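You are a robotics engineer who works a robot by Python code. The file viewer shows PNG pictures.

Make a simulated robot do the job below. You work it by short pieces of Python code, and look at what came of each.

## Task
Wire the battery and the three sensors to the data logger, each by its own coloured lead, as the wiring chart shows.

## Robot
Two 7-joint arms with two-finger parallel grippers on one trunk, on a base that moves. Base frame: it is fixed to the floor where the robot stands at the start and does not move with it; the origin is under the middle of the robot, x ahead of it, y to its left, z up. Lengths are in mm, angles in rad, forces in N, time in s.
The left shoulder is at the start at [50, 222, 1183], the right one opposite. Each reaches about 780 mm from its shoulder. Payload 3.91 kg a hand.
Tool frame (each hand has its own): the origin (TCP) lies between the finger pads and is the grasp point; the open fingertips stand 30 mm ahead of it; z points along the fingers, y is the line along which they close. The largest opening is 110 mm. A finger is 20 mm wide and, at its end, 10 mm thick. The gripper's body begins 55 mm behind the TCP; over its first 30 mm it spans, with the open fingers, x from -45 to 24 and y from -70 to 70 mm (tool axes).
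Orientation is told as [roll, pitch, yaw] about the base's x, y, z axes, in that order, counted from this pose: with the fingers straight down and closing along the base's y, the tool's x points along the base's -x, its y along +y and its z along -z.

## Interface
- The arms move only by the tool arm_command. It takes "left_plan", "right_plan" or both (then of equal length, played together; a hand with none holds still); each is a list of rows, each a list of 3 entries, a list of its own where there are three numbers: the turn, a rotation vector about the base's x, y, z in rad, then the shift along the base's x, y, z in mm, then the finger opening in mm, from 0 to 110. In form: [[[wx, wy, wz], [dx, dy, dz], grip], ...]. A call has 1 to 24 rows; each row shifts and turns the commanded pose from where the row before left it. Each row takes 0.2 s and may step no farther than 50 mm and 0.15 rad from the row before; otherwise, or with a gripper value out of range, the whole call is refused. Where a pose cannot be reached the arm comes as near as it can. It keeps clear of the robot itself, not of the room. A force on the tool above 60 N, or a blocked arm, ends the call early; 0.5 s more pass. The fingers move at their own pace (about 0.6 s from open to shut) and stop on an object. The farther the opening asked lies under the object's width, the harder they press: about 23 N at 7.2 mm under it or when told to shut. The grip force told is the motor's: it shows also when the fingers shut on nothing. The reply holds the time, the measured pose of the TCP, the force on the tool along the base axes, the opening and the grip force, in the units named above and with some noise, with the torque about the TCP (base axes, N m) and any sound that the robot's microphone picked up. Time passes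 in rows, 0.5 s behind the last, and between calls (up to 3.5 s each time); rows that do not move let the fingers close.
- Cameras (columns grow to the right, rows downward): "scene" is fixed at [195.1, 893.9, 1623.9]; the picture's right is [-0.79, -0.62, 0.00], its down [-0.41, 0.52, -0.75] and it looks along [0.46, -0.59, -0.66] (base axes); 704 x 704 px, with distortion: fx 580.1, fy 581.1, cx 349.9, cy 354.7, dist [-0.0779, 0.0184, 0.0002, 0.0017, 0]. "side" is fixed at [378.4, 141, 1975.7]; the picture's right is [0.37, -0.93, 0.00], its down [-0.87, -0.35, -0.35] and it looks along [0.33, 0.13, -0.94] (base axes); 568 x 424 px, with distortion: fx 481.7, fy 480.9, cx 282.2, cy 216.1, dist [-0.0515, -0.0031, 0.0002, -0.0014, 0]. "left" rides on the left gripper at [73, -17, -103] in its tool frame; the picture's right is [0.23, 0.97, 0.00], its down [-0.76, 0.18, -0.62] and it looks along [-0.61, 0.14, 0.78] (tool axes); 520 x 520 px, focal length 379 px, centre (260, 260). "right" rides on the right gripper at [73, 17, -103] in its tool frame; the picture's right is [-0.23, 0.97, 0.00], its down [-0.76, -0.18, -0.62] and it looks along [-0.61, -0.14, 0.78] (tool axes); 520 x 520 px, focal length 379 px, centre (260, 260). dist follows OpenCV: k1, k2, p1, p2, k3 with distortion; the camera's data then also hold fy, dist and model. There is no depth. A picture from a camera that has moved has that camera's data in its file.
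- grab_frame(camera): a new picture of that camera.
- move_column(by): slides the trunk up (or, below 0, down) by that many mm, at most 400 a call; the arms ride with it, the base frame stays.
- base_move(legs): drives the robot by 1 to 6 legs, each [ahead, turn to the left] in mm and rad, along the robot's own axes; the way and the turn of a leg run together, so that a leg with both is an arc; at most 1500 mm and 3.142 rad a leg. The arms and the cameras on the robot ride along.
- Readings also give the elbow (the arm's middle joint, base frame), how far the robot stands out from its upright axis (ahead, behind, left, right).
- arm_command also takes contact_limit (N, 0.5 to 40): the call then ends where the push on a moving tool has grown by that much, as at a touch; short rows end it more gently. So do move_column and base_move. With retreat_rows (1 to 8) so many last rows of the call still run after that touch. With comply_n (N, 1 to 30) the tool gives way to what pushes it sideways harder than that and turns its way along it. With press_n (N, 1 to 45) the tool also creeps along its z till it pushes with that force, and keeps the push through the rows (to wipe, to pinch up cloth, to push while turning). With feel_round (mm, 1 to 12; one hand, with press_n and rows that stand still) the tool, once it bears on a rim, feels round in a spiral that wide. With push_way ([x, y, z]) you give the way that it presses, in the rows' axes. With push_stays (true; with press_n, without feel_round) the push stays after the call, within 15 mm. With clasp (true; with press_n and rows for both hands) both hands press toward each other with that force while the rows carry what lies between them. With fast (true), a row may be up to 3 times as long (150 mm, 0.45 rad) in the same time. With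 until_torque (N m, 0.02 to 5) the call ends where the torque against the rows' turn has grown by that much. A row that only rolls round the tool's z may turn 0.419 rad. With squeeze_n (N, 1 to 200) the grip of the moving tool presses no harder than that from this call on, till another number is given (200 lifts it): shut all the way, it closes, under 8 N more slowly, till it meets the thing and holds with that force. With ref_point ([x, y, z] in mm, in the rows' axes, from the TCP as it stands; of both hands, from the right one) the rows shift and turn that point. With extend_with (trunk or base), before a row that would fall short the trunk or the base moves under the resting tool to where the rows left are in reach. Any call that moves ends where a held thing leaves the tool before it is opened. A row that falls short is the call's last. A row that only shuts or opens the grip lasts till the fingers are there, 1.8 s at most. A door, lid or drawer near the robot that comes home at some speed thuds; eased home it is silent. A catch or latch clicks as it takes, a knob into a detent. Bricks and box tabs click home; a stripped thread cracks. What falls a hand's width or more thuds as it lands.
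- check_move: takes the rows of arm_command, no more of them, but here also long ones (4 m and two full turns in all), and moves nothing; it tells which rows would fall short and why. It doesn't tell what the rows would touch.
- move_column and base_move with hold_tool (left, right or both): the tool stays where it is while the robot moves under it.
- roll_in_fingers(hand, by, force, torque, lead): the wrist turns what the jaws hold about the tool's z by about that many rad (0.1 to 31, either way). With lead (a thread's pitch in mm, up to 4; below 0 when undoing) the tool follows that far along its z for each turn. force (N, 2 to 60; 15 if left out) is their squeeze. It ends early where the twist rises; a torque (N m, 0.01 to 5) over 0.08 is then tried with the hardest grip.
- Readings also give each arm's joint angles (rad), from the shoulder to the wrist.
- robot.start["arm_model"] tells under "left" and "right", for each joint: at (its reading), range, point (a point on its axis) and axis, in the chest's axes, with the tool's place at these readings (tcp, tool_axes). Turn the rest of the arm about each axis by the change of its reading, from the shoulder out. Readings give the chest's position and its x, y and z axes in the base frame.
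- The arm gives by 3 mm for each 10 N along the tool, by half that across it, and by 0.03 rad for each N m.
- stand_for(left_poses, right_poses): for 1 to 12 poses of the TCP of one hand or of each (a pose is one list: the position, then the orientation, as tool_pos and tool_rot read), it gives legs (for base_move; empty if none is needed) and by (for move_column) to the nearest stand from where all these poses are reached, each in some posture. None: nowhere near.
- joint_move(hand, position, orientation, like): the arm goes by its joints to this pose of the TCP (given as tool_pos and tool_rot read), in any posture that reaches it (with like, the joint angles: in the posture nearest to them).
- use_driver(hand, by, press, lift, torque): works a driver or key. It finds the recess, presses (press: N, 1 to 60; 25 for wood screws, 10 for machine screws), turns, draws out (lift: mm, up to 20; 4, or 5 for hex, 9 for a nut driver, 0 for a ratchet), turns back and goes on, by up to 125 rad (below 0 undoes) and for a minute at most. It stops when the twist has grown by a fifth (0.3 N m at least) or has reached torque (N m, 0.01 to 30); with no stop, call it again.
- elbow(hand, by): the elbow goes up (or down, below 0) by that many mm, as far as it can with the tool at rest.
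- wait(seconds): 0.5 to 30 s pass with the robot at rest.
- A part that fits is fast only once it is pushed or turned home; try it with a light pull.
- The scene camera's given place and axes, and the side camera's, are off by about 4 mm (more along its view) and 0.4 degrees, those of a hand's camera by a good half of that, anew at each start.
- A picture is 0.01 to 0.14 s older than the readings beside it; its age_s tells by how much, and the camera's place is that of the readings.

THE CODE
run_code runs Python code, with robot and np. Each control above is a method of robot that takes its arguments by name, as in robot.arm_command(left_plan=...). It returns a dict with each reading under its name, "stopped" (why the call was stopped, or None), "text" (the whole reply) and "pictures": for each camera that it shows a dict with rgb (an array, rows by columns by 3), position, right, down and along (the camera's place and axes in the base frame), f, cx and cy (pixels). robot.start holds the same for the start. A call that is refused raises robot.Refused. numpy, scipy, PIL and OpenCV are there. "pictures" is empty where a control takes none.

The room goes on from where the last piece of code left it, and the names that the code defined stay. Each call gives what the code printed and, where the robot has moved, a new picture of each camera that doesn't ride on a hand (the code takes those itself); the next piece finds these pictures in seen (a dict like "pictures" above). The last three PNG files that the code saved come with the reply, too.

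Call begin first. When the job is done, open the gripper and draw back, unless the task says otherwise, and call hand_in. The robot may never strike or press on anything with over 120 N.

Request:
begin()

```text
The code runs in /workdir/runs/start0.
t: 0.0
left_tool_pos: [283.9, 286.1, 1208.1]
left_tool_rot: [0.0, 0.0, -0.001]
left_wrist_force: [0.6, -0.5, 0.7]
left_moment: [0.0, -0.01, -0.01]
left_opening: 110.3
left_grip_force: 0.0
left_joint angles: [-0.077, 2.07, 0.674, 2.108, -0.838, 1.744, -2.342]
left_elbow: [78.5, 475.4, 1334.8]
right_tool_pos: [398.5, -64.1, 1180.1]
right_tool_rot: [0.0, 0.001, 0.0]
right_wrist_force: [-0.7, 0.5, -0.8]
right_moment: [-0.03, 0.04, -0.03]
right_opening: 110.3
right_grip_force: 0.0
right_joint angles: [1.833, 0.4, -1.276, 1.656, -1.278, 1.934, -1.794]
right_elbow: [316.8, -321.8, 1267.0]
trunk travel left (down, up): [-425.0, 57.0]
robot x, y, heading: [-2.3, 4.0, 0.004]
stands out: [443.0, 293.0, 551.0, 385.0]
chest position: [0.9, 0.4, 1183.2]
chest axes: [[1.0, 0.0, 0.0], [0.0, 1.0, 0.0], [0.0, 0.0, 1.0]]
at 0 s; pictures: scene, side
```

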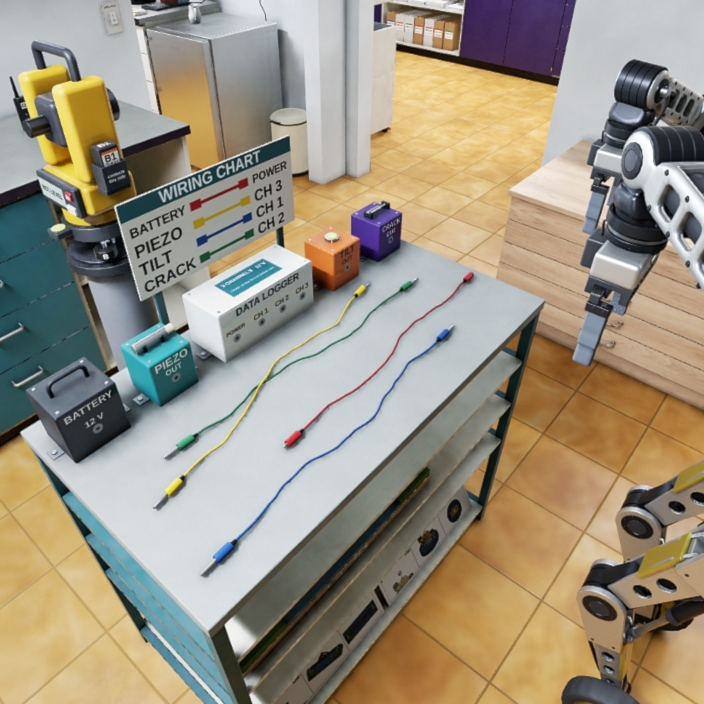

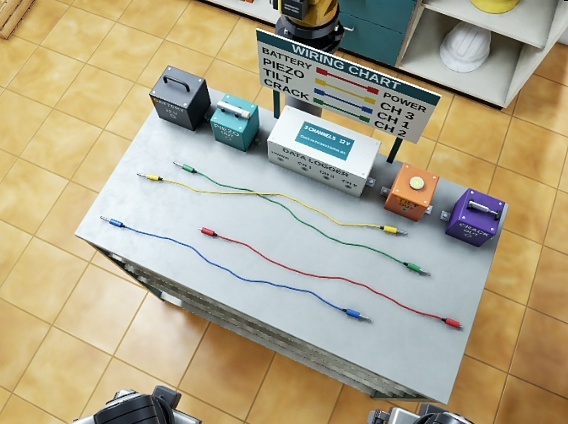

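```python
import cv2, json
from PIL import Image
print(robot.start.keys())
for k,v in robot.start['pictures'].items():
    print(k, {a:b for a,b in v.items() if a!='rgb'})
print(robot.start['arm_model'])
def save(rgb, name, box=None, s=1):
    im=Image.fromarray(np.asarray(rgb).astype(np.uint8))
    if box: im=im.crop(box)
    if s!=1: im=im.resize((int(im.width*s),int(im.height*s)),Image.LANCZOS)
    im.save(name)
P0=robot.start['pictures']
save(P0['scene']['rgb'],'a.png',(0,120,560,620),2.5)
save(P0['side']['rgb'],'b.png',(60,0,540,420),3)
```

```text
dict_keys(['stopped', 'text', 't', 'left_tool_pos', 'left_tool_rot', 'left_wrist_force', 'left_moment', 'left_opening', 'left_grip_force', 'left_joint angles', 'left_elbow', 'right_tool_pos', 'right_tool_rot', 'right_wrist_force', 'right_moment', 'right_opening', 'right_grip_force', 'right_joint angles', 'right_elbow', 'trunk travel left (down, up)', 'robot x, y, heading', 'stands out', 'chest position', 'chest axes', 'pictures', 'arm_model'])
scene {'position': array([ 195.1,  893.9, 1623.9]), 'right': array([-0.7884, -0.6152,  0.    ]), 'down': array([-0.4082,  0.523 , -0.7482]), 'along': array([ 0.4603, -0.5899, -0.6635]), 'f': 580.1, 'cx': 349.9, 'cy': 354.7, 'fy': 581.1, 'dist': array([-0.0779,  0.0184,  0.0002,  0.0017,  0.    ]), 'model': 'radial', 'age_s': 0.083}
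right {'position': array([ 324.6,  -47.1, 1281.5]), 'right': array([ 2.275e-01,  9.738e-01, -6.000e-04]), 'down': array([ 0.7619, -0.1777,  0.6228]), 'along': array([ 0.6063, -0.1421, -0.7824]), 'f': 378.7, 'cx': 260.0, 'cy': 260.0, 'age_s': 0.08}
left {'position': array([ 211.4,  269.3, 1311.6]), 'right': array([-0.2273,  0.9738, -0.0021]), 'down': array([0.7625, 0.1793, 0.6217]), 'along': array([ 0.6057,  0.1398, -0.7833]), 'f': 378.7, 'cx': 260.0, 'cy': 260.0, 'age_s': 0.062}
side {'position': array([ 378.4,  141. , 1975.7]), 'right': array([ 0.3707, -0.9287,  0.    ]), 'down': array([-0.8687, -0.3468, -0.3536]), 'along': array([ 0.3284,  0.1311, -0.9354]), 'f': 481.7, 'cx': 282.2, 'cy': 216.1, 'fy': 480.9, 'dist': array([-0.0515, -0.0031,  0.0002, -0.0014,  0.    ]), 'model': 'radial', 'age_s': 0.078}
{'left': {'at': [-0.07749, 2.07066, 0.6737, 2.10766, -0.83706, 1.74411, -2.34276], 'range': [[-1.15192, 2.96706], [-0.40143, 2.56563], [-2.56563, 2.56563], [0.03491, 2.51327], [-2.86234, 2.86234], [-2.00713, 2.00713], [-3.00197, 3.00197]], 'point': [[50.0, 157.8, 0.0], [50.0, 222.2, 0.0], [53.3, 300.6, 42.7], [77.5, 477.4, 151.9], [149.8, 424.4, 181.0], [284.4, 286.2, 214.8], [284.3, 286.1, 159.8]], 'axis': [[0.0, -1.0, 0.0], [0.997, 0.0, -0.0774], [-0.0371, -0.8776, -0.4779], [0.5689, 0.3746, -0.7321], [-0.687, 0.7059, -0.1726], [0.7168, 0.6973, -0.0009], [0.0005, 0.0008, 1.0]], 'slides': [False, False, False, False, False, False, False], 'tcp': [284.3, 286.0, 24.8], 'tool_axes': [[-1.0, 0.0003, 0.0005], [0.0003, 1.0, -0.0008], [-0.0005, -0.0008, -1.0]]}, 'right': {'at': [1.83277, 0.39916, -1.27618, 1.65667, -1.27793, 1.9333, -1.79385], 'range': [[-1.15192, 2.96706], [-0.40143, 2.56563], [-2.56563, 2.56563], [0.03491, 2.51327], [-2.86234, 2.86234], [-2.00713, 2.00713],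 [-3.00197, 3.00197]], 'point': [[50.0, -157.8, 0.0], [50.0, -222.2, 0.0], [129.5, -256.9, 21.3], [320.5, -320.3, 78.5], [357.8, -242.5, 116.6], [398.3, -63.9, 186.2], [398.3, -63.9, 131.2]], 'axis': [[0.0, -1.0, 0.0], [0.2589, 0.0, -0.9659], [0.89, -0.3887, 0.2386], [-0.3568, -0.2676, 0.895], [0.2067, 0.9117, 0.355], [-0.9752, 0.2211, -0.0001], [0.0002, 0.0004, -1.0]], 'slides': [False, False, False, False, False, False, False], 'tcp': [398.3, -63.9, -3.8], 'tool_axes': [[-1.0, -0.0001, -0.0002], [-0.0001, 1.0, 0.0004], [0.0002, 0.0004, -1.0]]}}
at 0 s; pictures: a.png, b.png
```

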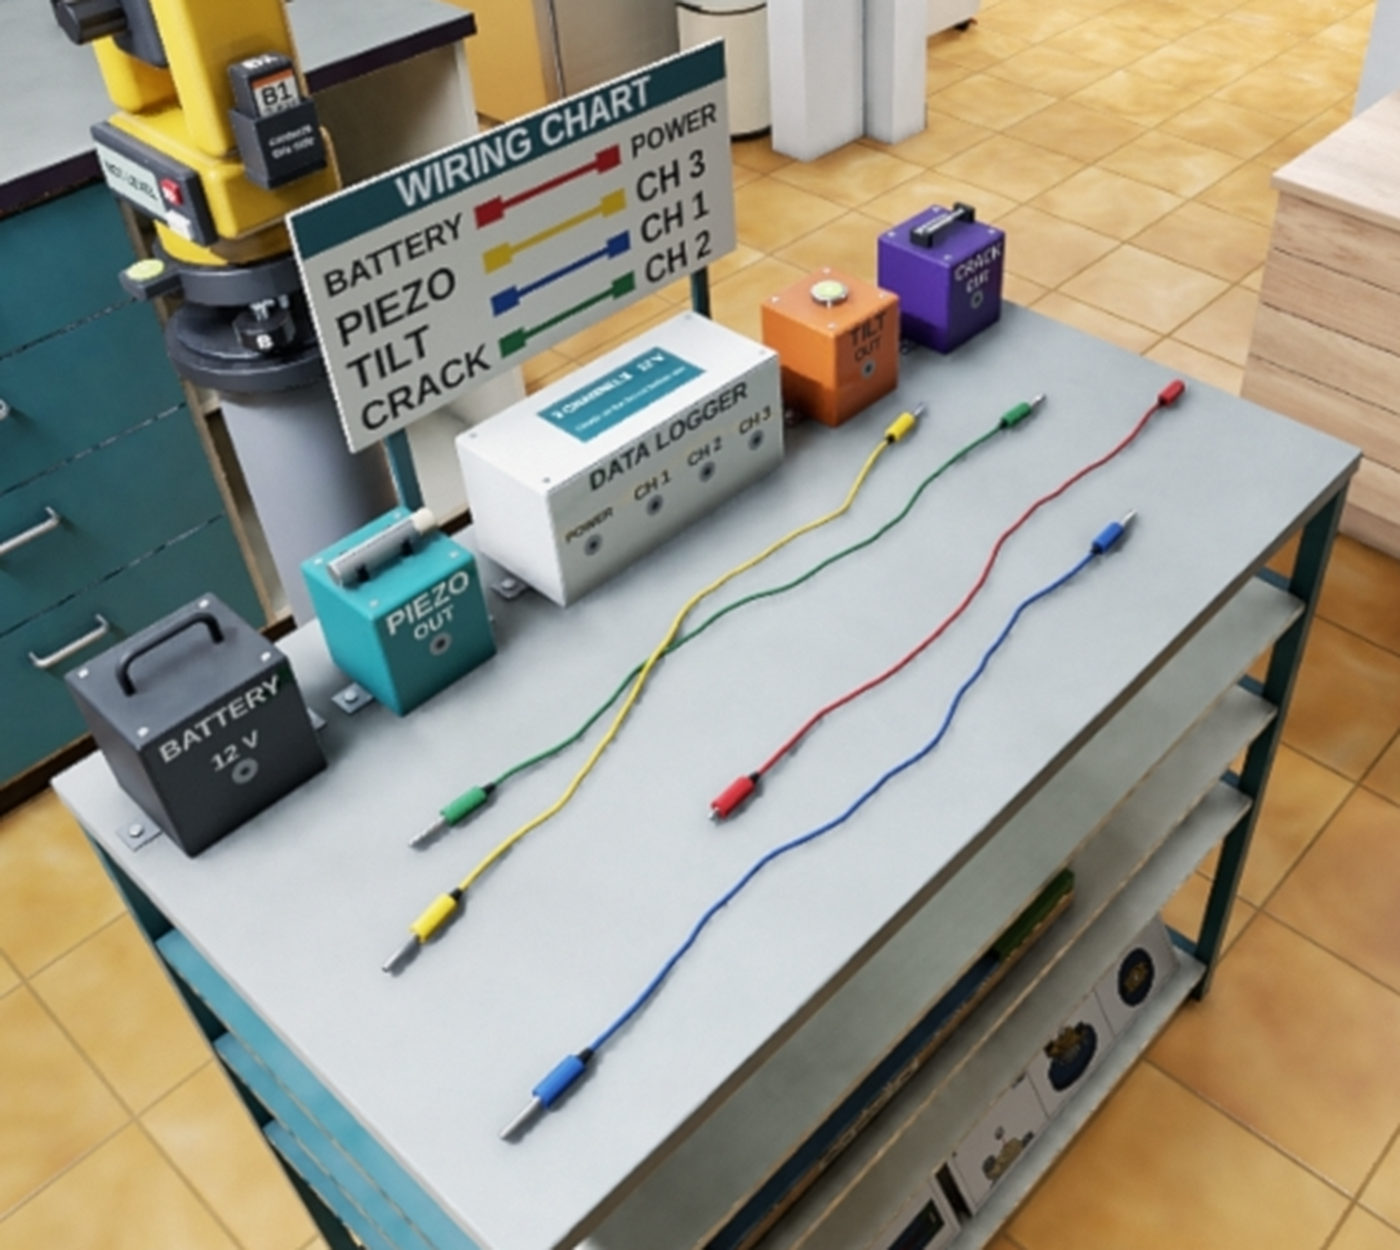

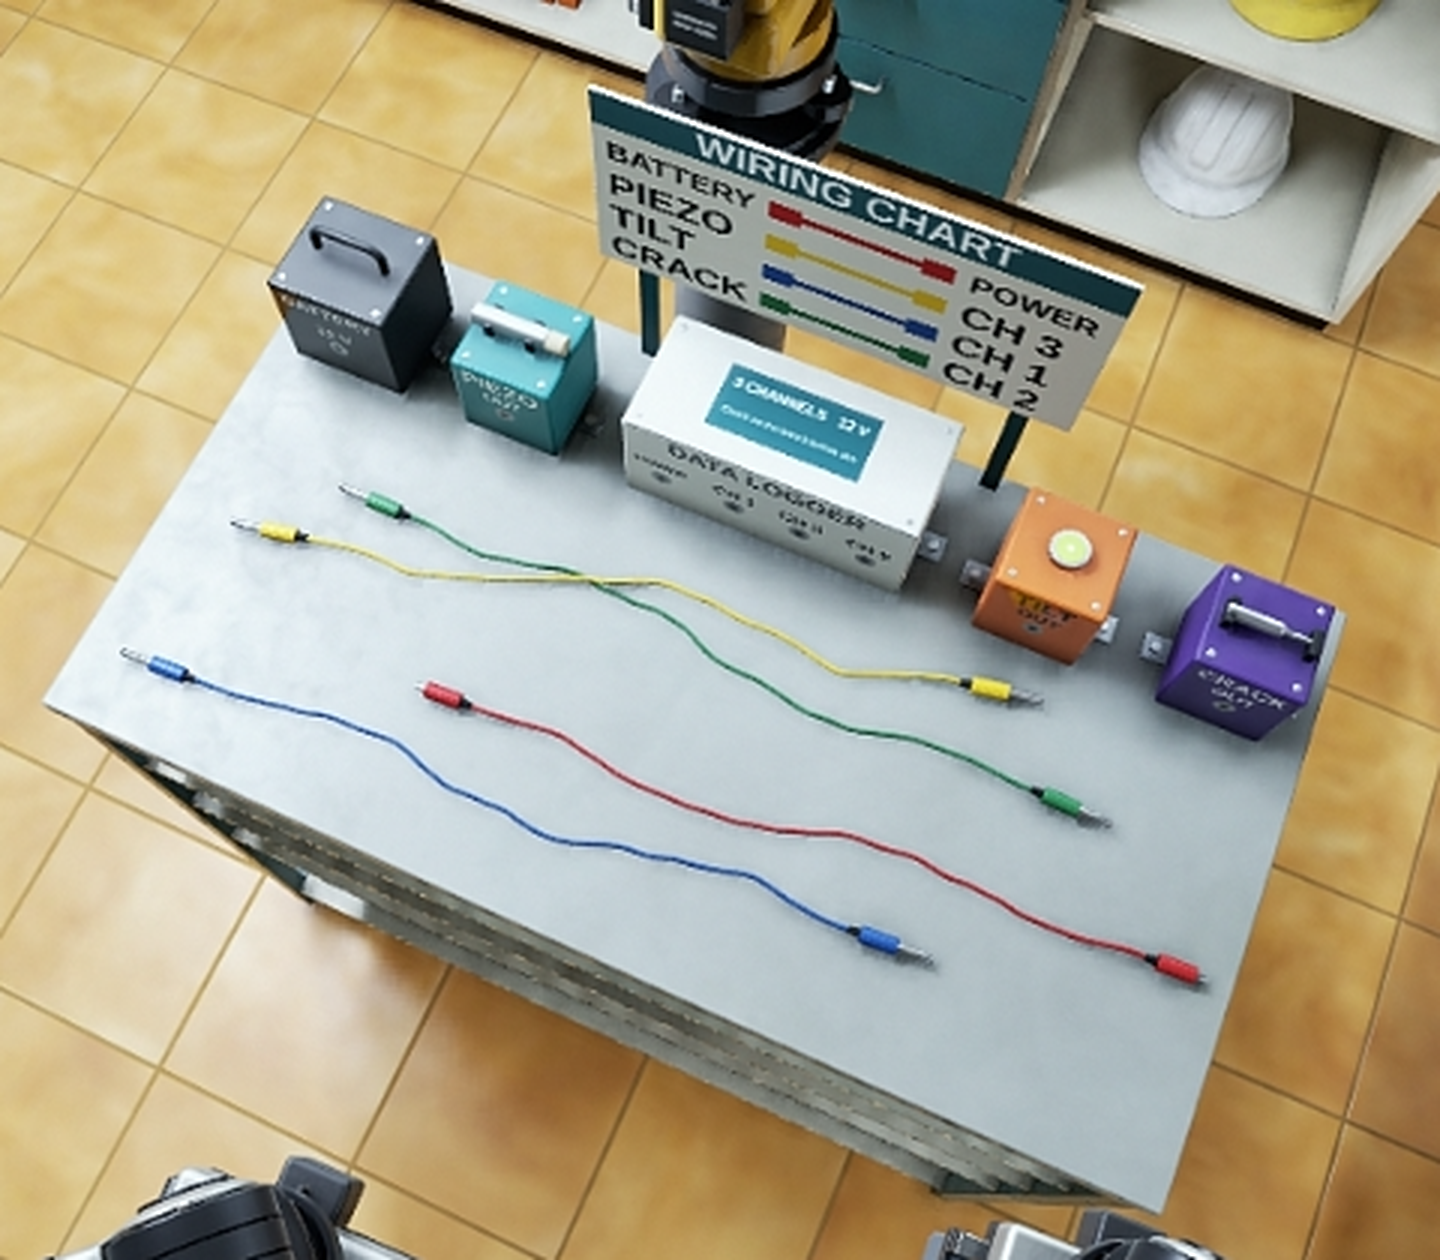

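```python
from scipy.spatial.transform import Rotation as Rot
np.set_printoptions(precision=2,suppress=True,linewidth=160)
def camR(c):
    R=np.array([c['right'],c['down'],c['along']],float)
    U,S,Vt=np.linalg.svd(R); return U@Vt
def K(c): return np.array([[c['f'],0,c['cx']],[0,c.get('fy',c['f']),c['cy']],[0,0,1.]])
def ray(c,uv):
    d=np.array(c.get('dist',np.zeros(5)),float)
    p=cv2.undistortPoints(np.array([[uv]],float),K(c),d)[0,0]
    v=camR(c).T@np.array([p[0],p[1],1.]); return np.array(c['position'],float),v/np.linalg.norm(v)
def proj(c,X):
    X=np.atleast_2d(np.array(X,float)); Y=(X-np.array(c['position']))@camR(c).T
    d=np.array(c.get('dist',np.zeros(5)),float)
    uv,_=cv2.projectPoints(Y,np.zeros(3),np.zeros(3),K(c),d); uv=uv[:,0]
    return uv[0] if len(uv)==1 else uv
def tri(obs):
    A=np.zeros((3,3));b=np.zeros(3)
    for c,uv in obs:
        o,v=ray(c,uv);M=np.eye(3)-np.outer(v,v);A+=M;b+=M@o
    X=np.linalg.solve(A,b)
    return X,[float(np.linalg.norm(proj(c,X)-uv).round(1)) for c,uv in obs]
def onplane(c,uv,val,ax=2):
    o,v=ray(c,uv);return o+v*(val-o[ax])/v[ax]
sa=lambda x,y:(x/2.5-.5,120+y/2.5-.5)
sb=lambda x,y:(60+x/3-.5,y/3-.5)
pts={'bat':((245,771),(338,347)),'piezo':((440,644),(505,413)),'power':((592,545),(661,476)),'ch1':((655,504),(734,507)),'ch2':((707,471),(799,534)),'ch3':((756,440),(865,560)),
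'tilt':((868,369),(1034,628)),'crack':((977,299),(1225,706)),
'gL':((464,805),(384,505)),'yL':((435,917),(279,532)),'bL':((559,1080),(168,668)),'rL':((733,797),(443,695)),
'gR':((1016,414),(1061,801)),'yR':((901,427),(991,689)),'bR':((1108,537),(879,940)),'rR':((1171,394),(1177,968)),
'cornerNR':((1361,455),(1163,1213)),'logTFL':((550,490),(622,421)),'logTFR':((779,353),(918,536)),'logBFL':((564,606),(625,472)),'chartTL':((287,215),(588,86)),'chartTR':((724,38),(1143,287)),
'cornerFL':((52,777),(330,262))}
G={}
for k,(a,b) in pts.items():
    X,e=tri([(P0['scene'],sa(*a)),(P0['side'],sb(*b))]);G[k]=X;print(k,X,e)
save(P0['left']['rgb'],'a.png',s=2);save(P0['right']['rgb'],'b.png',s=2)
```

```text
bat [907.34 658.21 909.15] [0.3, 0.2]
piezo [901.33 497.92 907.95] [0.2, 0.1]
power [894.51 353.37 908.48] [0.3, 0.2]
ch1 [890.57 287.28 909.05] [0.6, 0.4]
ch2 [887.73 229.46 908.65] [0.6, 0.5]
ch3 [885.75 171.71 907.95] [0.4, 0.4]
tilt [880.35  26.44 906.3 ] [0.3, 0.3]
crack [ 872.52 -133.25  907.54] [0.3, 0.3]
gL [799.72 569.48 871.72] [0.5, 0.3]
yL [743.65 641.09 871.72] [0.3, 0.2]
bL [600.1  669.66 870.86] [0.1, 0.1]
rL [663.05 450.67 870.23] [0.2, 0.2]
gR [762.65 -39.82 871.64] [0.1, 0.1]
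yR [832.37  39.97 871.17] [0.3, 0.3]
bR [606.28  58.81 871.16] [0.2, 0.2]
rR [ 670.37 -161.36  867.46] [0.2, 0.2]
cornerNR [ 496.57 -203.37  852.5 ] [0.0, 0.0]
logTFL [892.07 384.89 982.55] [0.1, 0.1]
logTFR [886.19 138.26 977.19] [0.0, 0.0]
logBFL [901.22 389.16 869.46] [1.9, 1.5]
chartTL [1021.01  456.98 1190.64] [0.9, 0.7]
chartTR [1003.27   57.88 1189.61] [0.1, 0.1]
cornerFL [1015.27  732.26  881.73] [10.6, 6.4]
at 0 s; pictures: a.png, b.png
```

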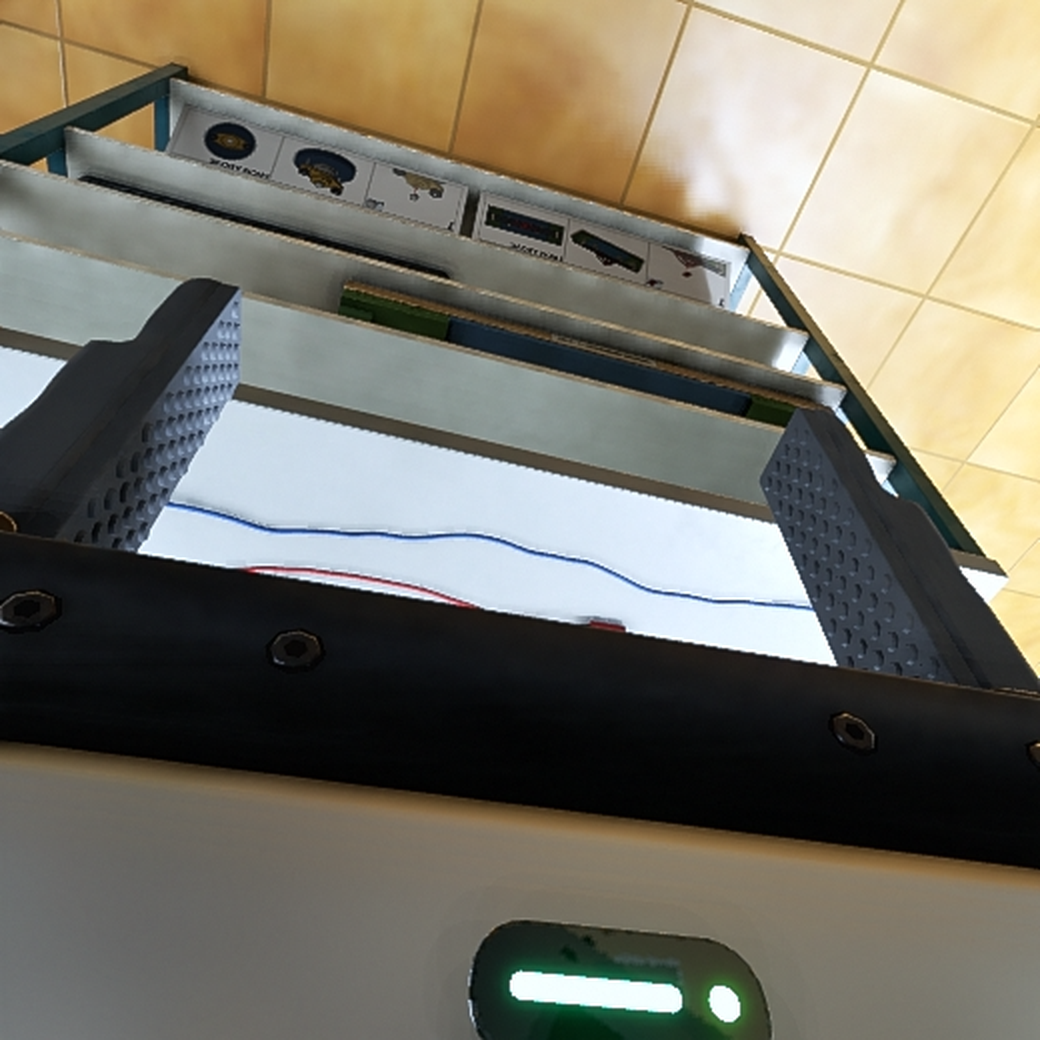

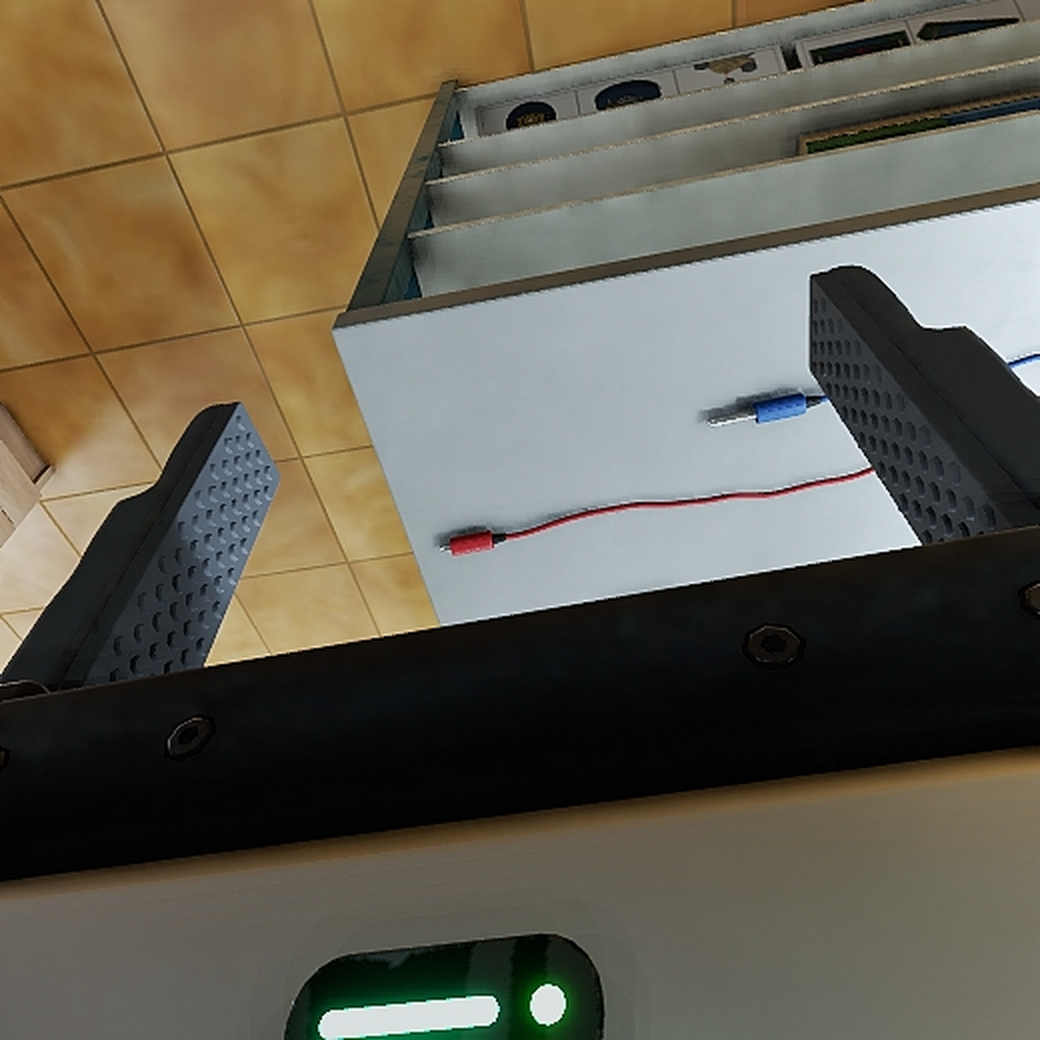

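```python
AM=robot.start['arm_model']
R0=np.diag([-1.,1,-1])
def rpy2R(r): return Rot.from_euler('xyz',r).as_matrix()@R0
def R2rpy(R): return Rot.from_matrix(R@R0.T).as_euler('xyz')
def fk(h,q,full=False):
    m=AM[h];R=np.eye(3);t=np.zeros(3);P=[];A=[]
    for i in range(7):
        a=np.array(m['axis'][i]);a=a/np.linalg.norm(a);p=np.array(m['point'][i])
        P.append(R@p+t);A.append(R@a)
        Ri=Rot.from_rotvec(a*(q[i]-m['at'][i])).as_matrix()
        t=R@(p-Ri@p)+t;R=R@Ri
    T=R@np.array(m['tcp'])+t;Rt=R@np.array(m['tool_axes']).T
    return (T,Rt,np.array(P),np.array(A)) if full else (T,Rt)
for h in ['left','right']:
    T,Rt,P,A=fk(h,AM[h]['at'],True)
    print(h,T,np.linalg.norm(np.diff(P,axis=0),axis=1), np.linalg.norm(P[3]-P[1]),np.linalg.norm(P[5]-P[3]),np.linalg.norm(T-P[5]))
for nm,a,b in [('NL',(540,1250),(45,703))]:
    pass
print('table NL',onplane(P0['side'],sb(45,703),863),onplane(P0['scene'],(213,631),863))
print('table NR',onplane(P0['side'],sb(1163,1213),863),onplane(P0['scene'],sa(1361,455),863))
print('table FL',onplane(P0['scene'],sa(52,777),863),'FR',onplane(P0['side'],sb(1345,612),863))
print('wheel',onplane(P0['scene'],(600,690),150),onplane(P0['scene'],(600,690),100),onplane(P0['scene'],(562,700),100))
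for k,(a,b) in {'batTFL':((140,750),(268,283)),'batTFR':((287,655),(385,318)),'piezoTFL':((372,618),(452,358)),'tiltTFR':((899,297),(1106,612)),'crackTFR':((1005,232),(1305,692))}.items():
    print(k,tri([(P0['scene'],sa(*a)),(P0['side'],sb(*b))]))
save(P0['scene']['rgb'],'a.png',(400,0,704,704),2)
```

```text
left [284.3 286.   24.8] [ 64.4   89.33 209.21  94.25 195.85  55.  ] 298.25643329189063 288.65456864563913 190.00013157890183
right [398.3 -63.9  -3.8] [ 64.4   89.32 209.22  94.32 195.91  55.  ] 298.2551089252286 288.7786176294914 190.0
table NL [536.73 753.25 863.  ] [530.3  755.48 863.  ]
table NR [ 495.42 -200.17  863.  ] [ 492.52 -188.44  863.  ]
table FL [1058.96  734.37  863.  ] FR [1012.39 -220.46  863.  ]
wheel [ 15.03 162.5  150.  ] [  8.92 137.69 100.  ] [ 75.13 215.15 100.  ]
batTFL (array([910.96, 710.27, 971.88]), [0.6, 0.3])
batTFR (array([913.22, 602.99, 971.48]), [1.1, 0.7])
piezoTFL (array([905.14, 540.58, 962.48]), [0.1, 0.0])
tiltTFR (array([883.51, -16.64, 961.28]), [1.5, 1.5])
crackTFR (array([ 876.18, -174.33,  962.63]), [1.5, 1.6])
at 0 s; pictures: a.png
```

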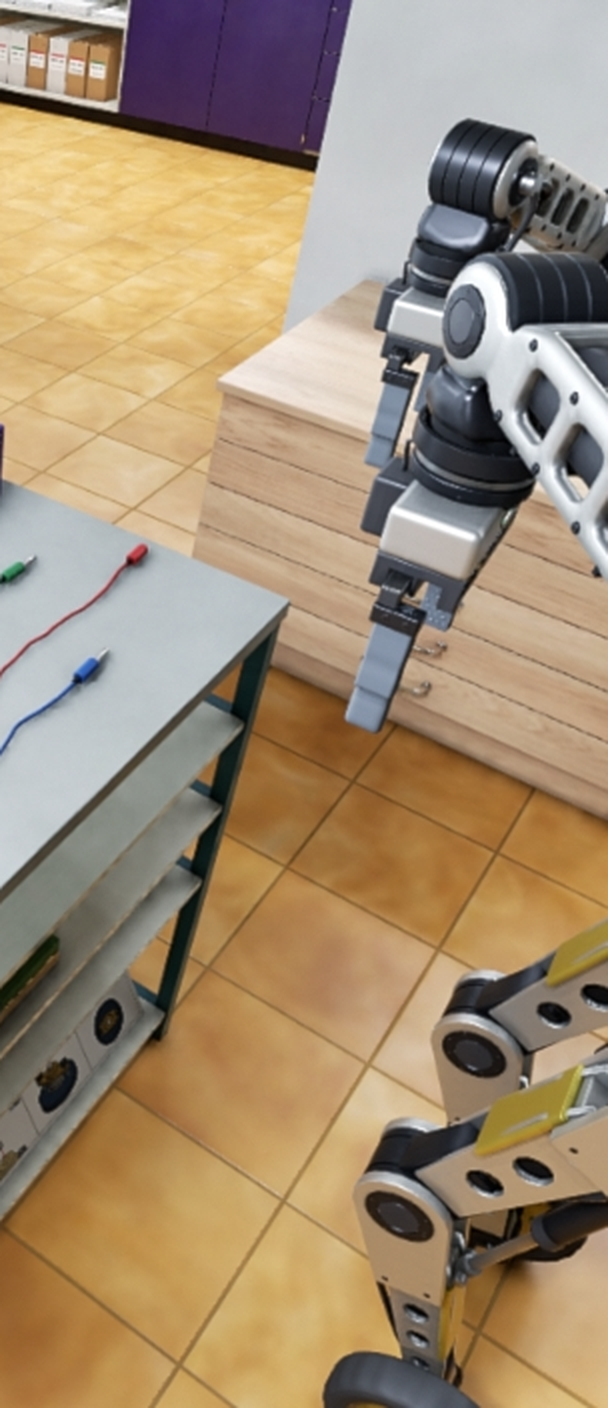

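```python
for y in (120,160,200): print('knees',y,onplane(P0['scene'],(600,605),y,1),onplane(P0['scene'],(637,525),-y,1),onplane(P0['scene'],(578,598),y,1))
YAW0=-0.044
def toolR(yaw,tilt):
    # fingers lean toward heading yaw by tilt; camera on the rear side
    return Rot.from_euler('z',yaw).as_matrix()@Rot.from_euler('y',-tilt).as_matrix()@R0
print(toolR(0,0.5),R2rpy(toolR(0.3,0.5)))
from scipy.optimize import least_squares
def ik(h,Tc,Rc,q0,w=0.02):
    lo,hi=np.array(AM[h]['range']).T
    def f(q):
        T,R=fk(h,q)
        return np.r_[(T-Tc),200*Rot.from_matrix(R@Rc.T).as_rotvec(),w*(q-q0)]
    s=least_squares(f,np.clip(q0,lo+.06,hi-.06),bounds=(lo+.05,hi-.05),max_nfev=60)
    return s.x,np.linalg.norm(s.fun[:6])
pose=lambda p,R:[*map(float,p),*map(float,R2rpy(R))]
a=np.radians(30)
for k in ['bat','piezo','power','ch1','ch2','ch3','tilt','crack']:
    p=G[k]+[-30,0,20]
    print(k,robot.stand_for(left_poses=[pose(p,toolR(YAW0,a))])['text'],'|',robot.stand_for(right_poses=[pose(p,toolR(YAW0,a))])['text'])
```

```text
knees 120 [110.9  120.   403.52] [ 112.06 -120.    414.47] [155.32 120.   381.5 ]
knees 160 [115.26 160.   466.6 ] [ 108.78 -160.    366.76] [157.38 160.   445.72]
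knees 200 [119.61 200.   529.68] [ 105.51 -200.    319.04] [159.43 200.   509.93]
[[-0.88  0.    0.48]
 [ 0.    1.    0.  ]
 [-0.48  0.   -0.88]] [ 0.  -0.5  0.3]
bat legs: [[0.0, 1.25], [474.3, 0.0], [0.0, -1.773]]
by: -100.0 | legs: [[0.0, 1.25], [711.5, 0.0], [0.0, -0.726]]
by: 0.0
piezo legs: [[0.0, 1.107], [335.4, 0.0], [0.0, -1.63]]
by: -100.0 | legs: [[0.0, 1.25], [711.5, 0.0], [0.0, -0.988]]
by: 0.0
power legs: [[0.0, 0.785], [212.1, 0.0], [0.0, -1.309]]
by: -100.0 | legs: [[0.0, 0.983], [270.4, 0.0], [0.0, 0.065]]
by: 0.0
ch1 legs: [[0.0, 0.464], [167.7, 0.0], [0.0, -0.988]]
by: 0.0 | legs: [[0.0, 0.785], [212.1, 0.0], [0.0, 0.262]]
by: 0.0
ch2 legs: [[0.0, 0.464], [167.7, 0.0], [0.0, -0.988]]
by: 0.0 | legs: [[0.0, 0.464], [167.7, 0.0], [0.0, 0.583]]
by: 0.0
ch3 legs: [[150.0, 0.0], [0.0, -0.524]]
by: 0.0 | legs: [[0.0, 1.107], [335.4, 0.0], [0.0, -0.583]]
by: 0.0
tilt legs: [[0.0, -0.464], [167.7, 0.0], [0.0, -0.059]]
by: 0.0 | legs: [[0.0, 0.785], [212.1, 0.0], [0.0, -0.262]]
by: 0.0
crack legs: [[0.0, -0.785], [212.1, 0.0], [0.0, 0.262]]
by: -100.0 | legs: [[150.0, 0.0], [0.0, 0.524]]
by: 0.0
at 0 s; pictures: scene, side
```

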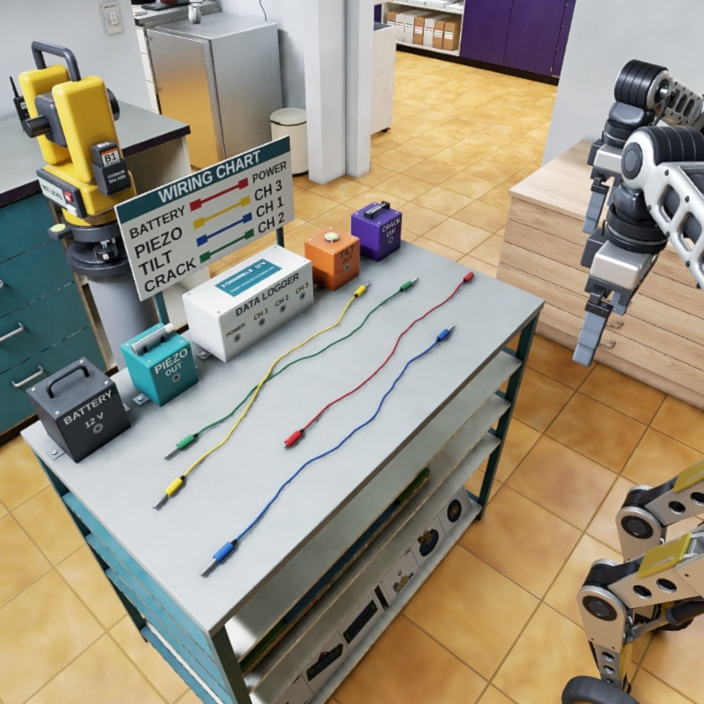

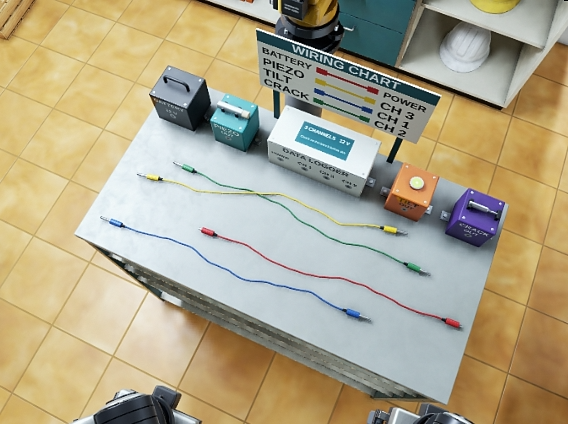

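```python
def tochest(p,R,base,zc=1183.2):
    Rz=Rot.from_euler('z',base[2]).as_matrix()
    return Rz.T@(np.array(p)-[base[0],base[1],zc]),Rz.T@R
def postures(h,p,R,base,zc=1183.2,n=14,seed=0):
    rng=np.random.default_rng(seed);lo,hi=np.array(AM[h]['range']).T
    Tc,Rc=tochest(p,R,base,zc);out=[]
    for i in range(n):
        q,e=ik(h,Tc,Rc,rng.uniform(lo,hi))
        if e<1:
            m=np.min(np.minimum(q-lo,hi-q));el=fk(h,q,True)[2][3]
            out.append((m,q,el))
    out.sort(key=lambda t:-t[0]);return out
B=(270,262,YAW0)
for h,ks in [('left',['bat','piezo','power','ch1','ch2']),('right',['ch1','ch2','ch3','tilt','crack'])]:
    for k in ks:
        o=postures(h,G[k]+[-30,0,20],toolR(YAW0,a),B,n=8)
        print(h,k,[(round(m,2),q,el) for m,q,el in o[:1]])
for h,ks,yw in [('left',['gL','yL','rL','bL'],1.57),('right',['gR','yR','rR','bR'],-1.57)]:
    for k in ks:
        o=postures(h,G[k]+[0,0,20],toolR(yw,a),B,n=8)
        print(h,k,[(round(m,2),q,el) for m,q,el in o[:1]])
```

```text
left bat [(np.float64(0.29), array([ 1.71, -0.11,  2.12,  1.27, -1.31, -0.92, -1.35]), array([346.23, 205.78,  30.58]))]
left piezo [(np.float64(0.69), array([ 1.39,  0.82, -1.61,  1.5 , -2.06,  1.01, -2.31]), array([263.74, 426.51, -39.09]))]
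left power [(np.float64(0.63), array([ 1.33,  0.48, -1.51,  1.44, -2.23,  1.21, -2.08]), array([315.53, 342.07, -63.9 ]))]
left ch1 [(np.float64(0.58), array([ 1.32,  0.29, -1.48,  1.34, -2.28,  1.27, -2.02]), array([331.59, 289.29, -71.84]))]
left ch2 [(np.float64(0.51), array([ 1.29,  0.11, -1.43,  1.19, -2.34,  1.32, -2.02]), array([336.66, 235.47, -81.28]))]
right ch1 [(np.float64(0.36), array([ 1.33, -0.04, -1.5 ,  1.03, -2.29,  1.28, -1.99]), array([ 338.44, -191.19,  -69.27]))]
right ch2 [(np.float64(0.55), array([ 1.3 ,  0.16, -1.46,  1.23, -2.31,  1.3 , -2.01]), array([ 336.89, -248.78,  -77.09]))]
right ch3 [(np.float64(0.58), array([ 1.31,  0.33, -1.48,  1.36, -2.28,  1.27, -2.03]), array([ 328.39, -300.16,  -73.34]))]
right tilt [(np.float64(0.78), array([ 1.47,  0.71, -1.72,  1.51, -2.08,  1.02, -2.16]), array([ 287.81, -400.05,  -27.83]))]
right crack [(np.float64(0.35), array([ 1.33,  0.99, -1.51,  1.38, -1.92,  0.93, -2.65]), array([ 224.75, -460.31,  -41.51]))]
left gL [(np.float64(0.24), array([ 1.22,  0.67, -1.43,  1.32, -2.22,  1.77, -0.89]), array([281.34, 391.76, -81.77]))]
left yL [(np.float64(0.17), array([ 0.93,  0.92, -1.08,  1.6 , -2.38,  1.84, -0.99]), array([ 211.03,  448.41, -108.89]))]
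left rL [(np.float64(0.05), array([ 1.22,  0.62, -1.59,  1.88, -2.04,  1.96, -0.27]), array([288.63, 378.46, -87.15]))]
left bL [(np.float64(0.24), array([ 0.5 ,  1.34, -0.89,  2.15, -2.31,  1.76, -0.76]), array([100.51, 508.66, -65.95]))]
right gR [(np.float64(0.19), array([ 1.21,  0.61, -1.43,  1.42, -2.24,  1.81, -0.84]), array([ 289.21, -377.07,  -88.03]))]
right yR [(np.float64(0.24), array([ 1.25,  0.21, -1.38,  0.89, -2.32,  1.77, -0.97]), array([ 331.17, -264.04,  -90.29]))]
right rR [(np.float64(0.2), array([ 0.81,  1.05, -1.04,  1.79, -2.38,  1.8 , -0.99]), array([ 176.01, -471.28, -105.04]))]
right bR [(np.float64(0.05), array([ 1.25,  0.6 , -1.67,  2.03, -2.02,  1.96, -0.16]), array([ 292.74, -374.51,  -82.67]))]
at 0 s; pictures: none, as the robot has not moved
```

```python
S={'r':robot.start}
def upd(r):
    S['r']=r
    if r.get('stopped'): print('STOPPED:',r['stopped'])
    for l in r['text'].split('\n'):
        if 'sound' in l.lower() or 'heard' in l.lower() or 'short' in l.lower(): print('  >>',l)
    return r
def cur(h):
    r=S['r'];return np.array(r[h+'_tool_pos'],float),rpy2R(r[h+'_tool_rot'])
def qn(h): return np.array(S['r'][h+'_joint angles'])
def show(h):
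    r=S['r'];print(h,'t',r['t'],'pos',r[h+'_tool_pos'],'rot',r[h+'_tool_rot'],'F',r[h+'_wrist_force'],'M',r[h+'_moment'],'open',r[h+'_opening'],'gf',r[h+'_grip_force'],'\n   q',r[h+'_joint angles'],'el',r[h+'_elbow'])
GR={'left':110,'right':110}
def rows_to(p0,Ra,p1,Rb,g,step=40,ang=0.12,nmin=1):
    w=Rot.from_matrix(Rb@Ra.T).as_rotvec();d=np.array(p1)-p0
    n=int(max(nmin,np.ceil(np.linalg.norm(d)/step),np.ceil(np.linalg.norm(w)/ang)))
    return [[(w/n).tolist(),(d/n).tolist(),float(g)] for _ in range(n)]
def play(h,rows,**kw):
    for i in range(0,len(rows),24):
        r=upd(robot.arm_command(**{h+'_plan':rows[i:i+24]},**kw))
        if r['stopped']: break
    return r
def goto(h,p,R=None,g=None,step=40,ang=0.12,nmin=1,**kw):
    p0,Ra=cur(h)
    if R is None: R=Ra
    if g is not None: GR[h]=g
    return play(h,rows_to(p0,Ra,p,R,GR[h],step,ang,nmin),**kw)
def shift(h,d,g=None,step=40,**kw):
    if g is not None: GR[h]=g
    d=np.array(d,float);n=int(max(1,np.ceil(np.linalg.norm(d)/step)))
    return play(h,[[[0,0,0],(d/n).tolist(),float(GR[h])]]*n,**kw)
def grab(c):
    r=robot.grab_frame(camera=c);return r['pictures'][c]
like=[1.4,0.8,-1.6,1.9,-1.9,1.3,-2.1]
for h,s in [('left',1),('right',-1)]:
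    p=[420,s*200,1130];R=toolR(0,a)
    q,e=ik(h,*tochest(p,R,(0,0,0)),np.array(like),w=1);print(q,e,fk(h,q,True)[2][3])
    r=upd(robot.joint_move(hand=h,position=p,orientation=R2rpy(R).tolist(),like=q.tolist()));show(h)
print(r['text'])
```

```text
[ 1.77  0.99 -1.36  2.22 -1.75  1.62 -1.94] 0.0032261981979091045 [224.34 460.91  39.79]
left t 4.0 pos [420.0, 199.6, 1130.6] rot [-0.003, -0.527, 0.002] F [-0.1, 0.4, -1.4] M [0.0, -0.02, 0.0] open 110.3 gf 0.2 
   q [1.723, 0.993, -1.325, 2.227, -1.773, 1.637, -1.937] el [223.4, 461.2, 1220.0]
[ 1.77  0.99 -1.36  2.22 -1.75  1.62 -1.94] 0.003222806225598581 [ 224.3  -460.93   39.8 ]
right t 5.8 pos [418.7, -200.1, 1130.7] rot [0.001, -0.523, -0.002] F [0.9, 1.0, -0.4] M [0.02, 0.02, -0.01] open 110.3 gf 0.0 
   q [1.709, 0.99, -1.314, 2.224, -1.778, 1.646, -1.941] el [227.3, -459.2, 1221.3]
t: 5.8
left_tool_pos: [420.1, 199.9, 1130.2]
left_tool_rot: [-0.003, -0.527, 0.004]
left_wrist_force: [-0.7, -0.2, 0.6]
left_moment: [0.04, 0.0, 0.03]
left_opening: 110.3
left_grip_force: 0.0
left_joint angles: [1.717, 0.995, -1.326, 2.229, -1.778, 1.634, -1.937]
left_elbow: [226.0, 460.7, 1222.4]
right_tool_pos: [418.7, -200.1, 1130.7]
right_tool_rot: [0.001, -0.523, -0.002]
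right_wrist_force: [0.9, 1.0, -0.4]
right_moment: [0.02, 0.02, -0.01]
right_opening: 110.3
right_grip_force: 0.0
right_joint angles: [1.709, 0.99, -1.314, 2.224, -1.778, 1.646, -1.941]
right_elbow: [227.3, -459.2, 1221.3]
trunk travel left (down, up): [-430.0, 52.0]
robot x, y, heading: [-2.3, 4.0, 0.004]
stands out: [444.0, 293.0, 524.0, 523.0]
chest position: [0.5, 1.0, 1190.3]
chest axes: [[1.0, 0.0, 0.0], [0.0, 1.0, -0.0001], [0.0, 0.0001, 1.0]]
at 6 s; pictures: scene, side
```

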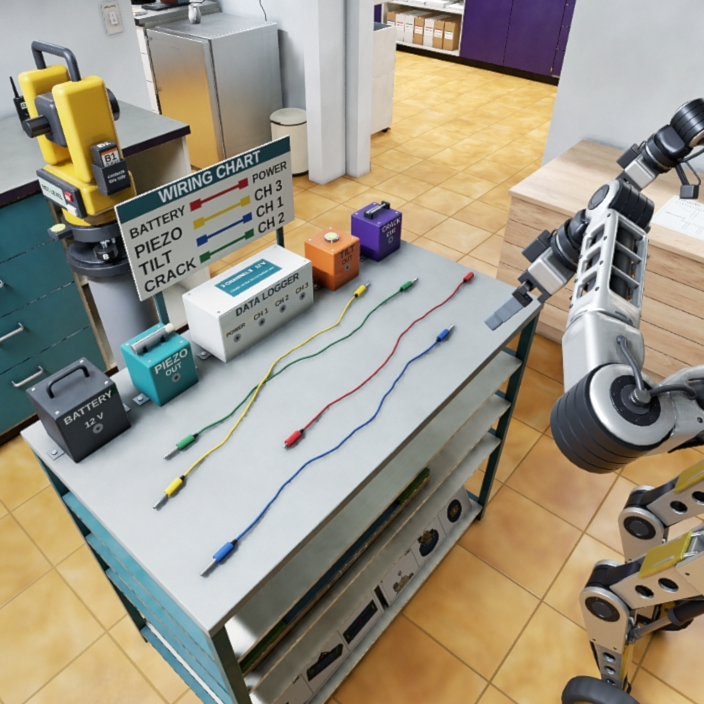

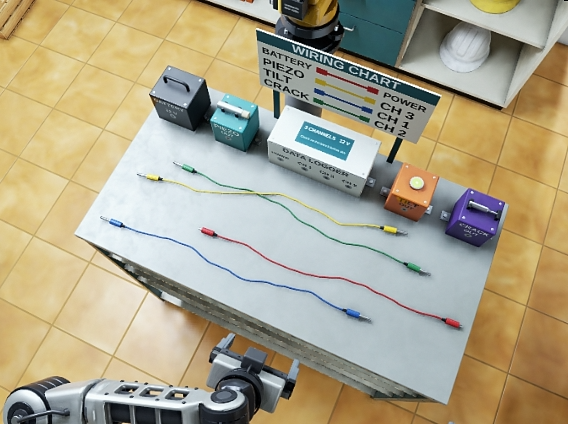

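```python
r=upd(robot.base_move(legs=[[0,1.0],[315,0],[0,-1.044]]));print(r['text'])
```

```text
t: 13.1
left_tool_pos: [611.7, 417.0, 1130.6]
left_tool_rot: [-0.001, -0.523, -0.095]
left_wrist_force: [-0.5, -0.3, -1.0]
left_moment: [0.01, -0.01, 0.04]
left_opening: 110.3
left_grip_force: 0.0
left_joint angles: [1.716, 0.997, -1.325, 2.227, -1.777, 1.632, -1.946]
left_elbow: [441.6, 695.2, 1219.4]
right_tool_pos: [575.2, 19.0, 1129.2]
right_tool_rot: [-0.001, -0.524, -0.091]
right_wrist_force: [-0.3, 0.6, -0.5]
right_moment: [0.01, -0.01, 0.03]
right_opening: 110.3
right_grip_force: 0.0
right_joint angles: [1.705, 0.991, -1.312, 2.227, -1.782, 1.642, -1.943]
right_elbow: [358.4, -222.6, 1218.6]
trunk travel left (down, up): [-432.0, 50.0]
robot x, y, heading: [175.6, 257.3, -0.095]
stands out: [444.0, 293.0, 525.0, 524.0]
chest position: [175.5, 255.9, 1189.3]
chest axes: [[0.9959, -0.0903, 0.0], [0.0903, 0.9959, -0.0001], [0.0, 0.0001, 1.0]]
at 13 s; pictures: scene, side
```

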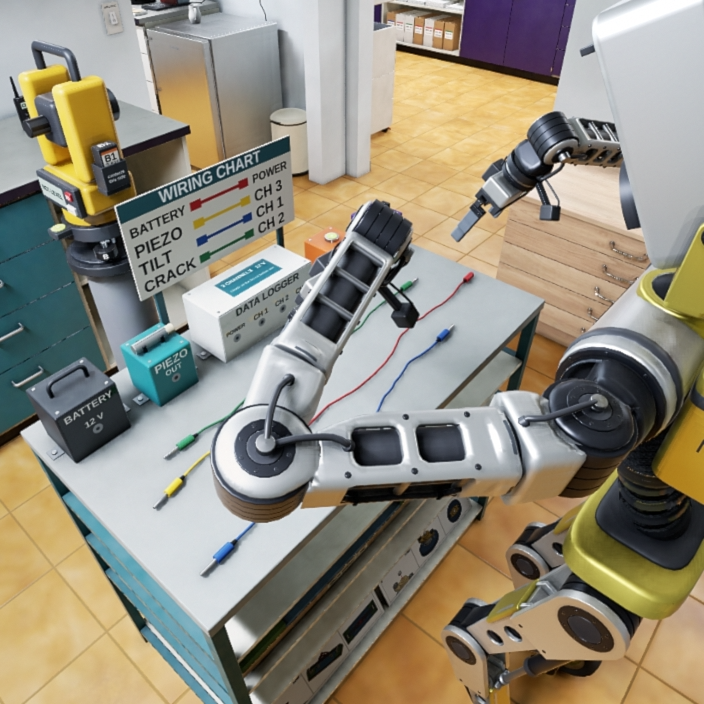

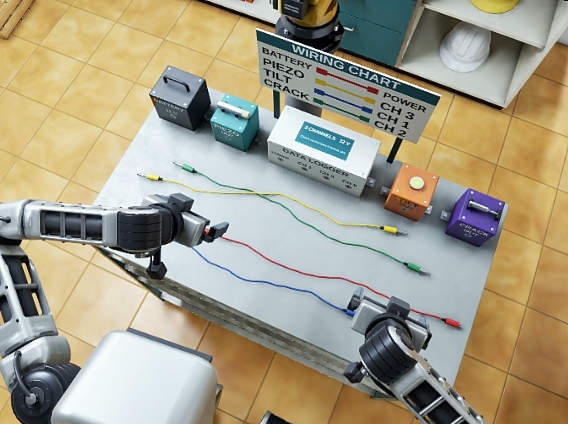

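```python
r=upd(robot.base_move(legs=[[0,0.05],[90,0]]));print(r['robot x, y, heading'],r['chest position'])
r=upd(robot.move_column(by=35));print(r['chest position'],r['trunk travel left (down, up)'])
show('left');show('right')
def base():
    r=S['r'];c=r['chest position'];ax=r['chest axes'];return (c[0],c[1],np.arctan2(ax[1][0],ax[0][0])),c[2]
print(base(),r['chest axes'],r['robot x, y, heading'])
goto('left',[800,270,1130],toolR(YAW0,np.radians(8)));show('left')
c=grab('left');im=Image.fromarray(c['rgb']).rotate(180).resize((1300,1300),Image.LANCZOS);im.save('a.png')
```

```text
STOPPED: stopped in leg 2: the robot was blocked (the scanner: something stands in the base's way); the commanded pose is now the measured one
[217.8, 253.5, -0.036] [218.2, 255.0, 1189.5]
[220.4, 254.0, 1222.1] [-467.0, 15.0]
left t 17.9 pos [646.3, 436.7, 1164.6] rot [-0.004, -0.524, -0.046] F [0.0, -0.3, -0.3] M [0.02, 0.03, 0.01] open 110.3 gf 0.1 
   q [1.721, 0.995, -1.321, 2.225, -1.772, 1.635, -1.948] el [463.5, 705.4, 1255.7]
right t 17.9 pos [630.6, 37.1, 1163.8] rot [-0.003, -0.524, -0.042] F [0.6, 0.6, -0.3] M [0.02, 0.03, 0.05] open 110.3 gf 0.0 
   q [1.71, 0.991, -1.309, 2.224, -1.775, 1.646, -1.943] el [427.7, -216.4, 1250.5]
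((220.4, 254.0, np.float64(0.04110973203867299)), 1222.1) [[0.9992, -0.0411, -0.0001], [0.0411, 0.9992, 0.0], [0.0001, 0.0, 1.0]] [217.8, 253.4, -0.036]
left t 19.5 pos [796.8, 271.6, 1131.1] rot [0.008, -0.133, -0.04] F [0.1, 0.3, -0.5] M [-0.02, 0.0, 0.01] open 110.3 gf 0.1 
   q [1.695, 0.11, -1.426, 0.93, -1.67, 1.686, -2.328] el [573.8, 471.7, 1261.9]
at 19 s; pictures: scene, side, a.png
```

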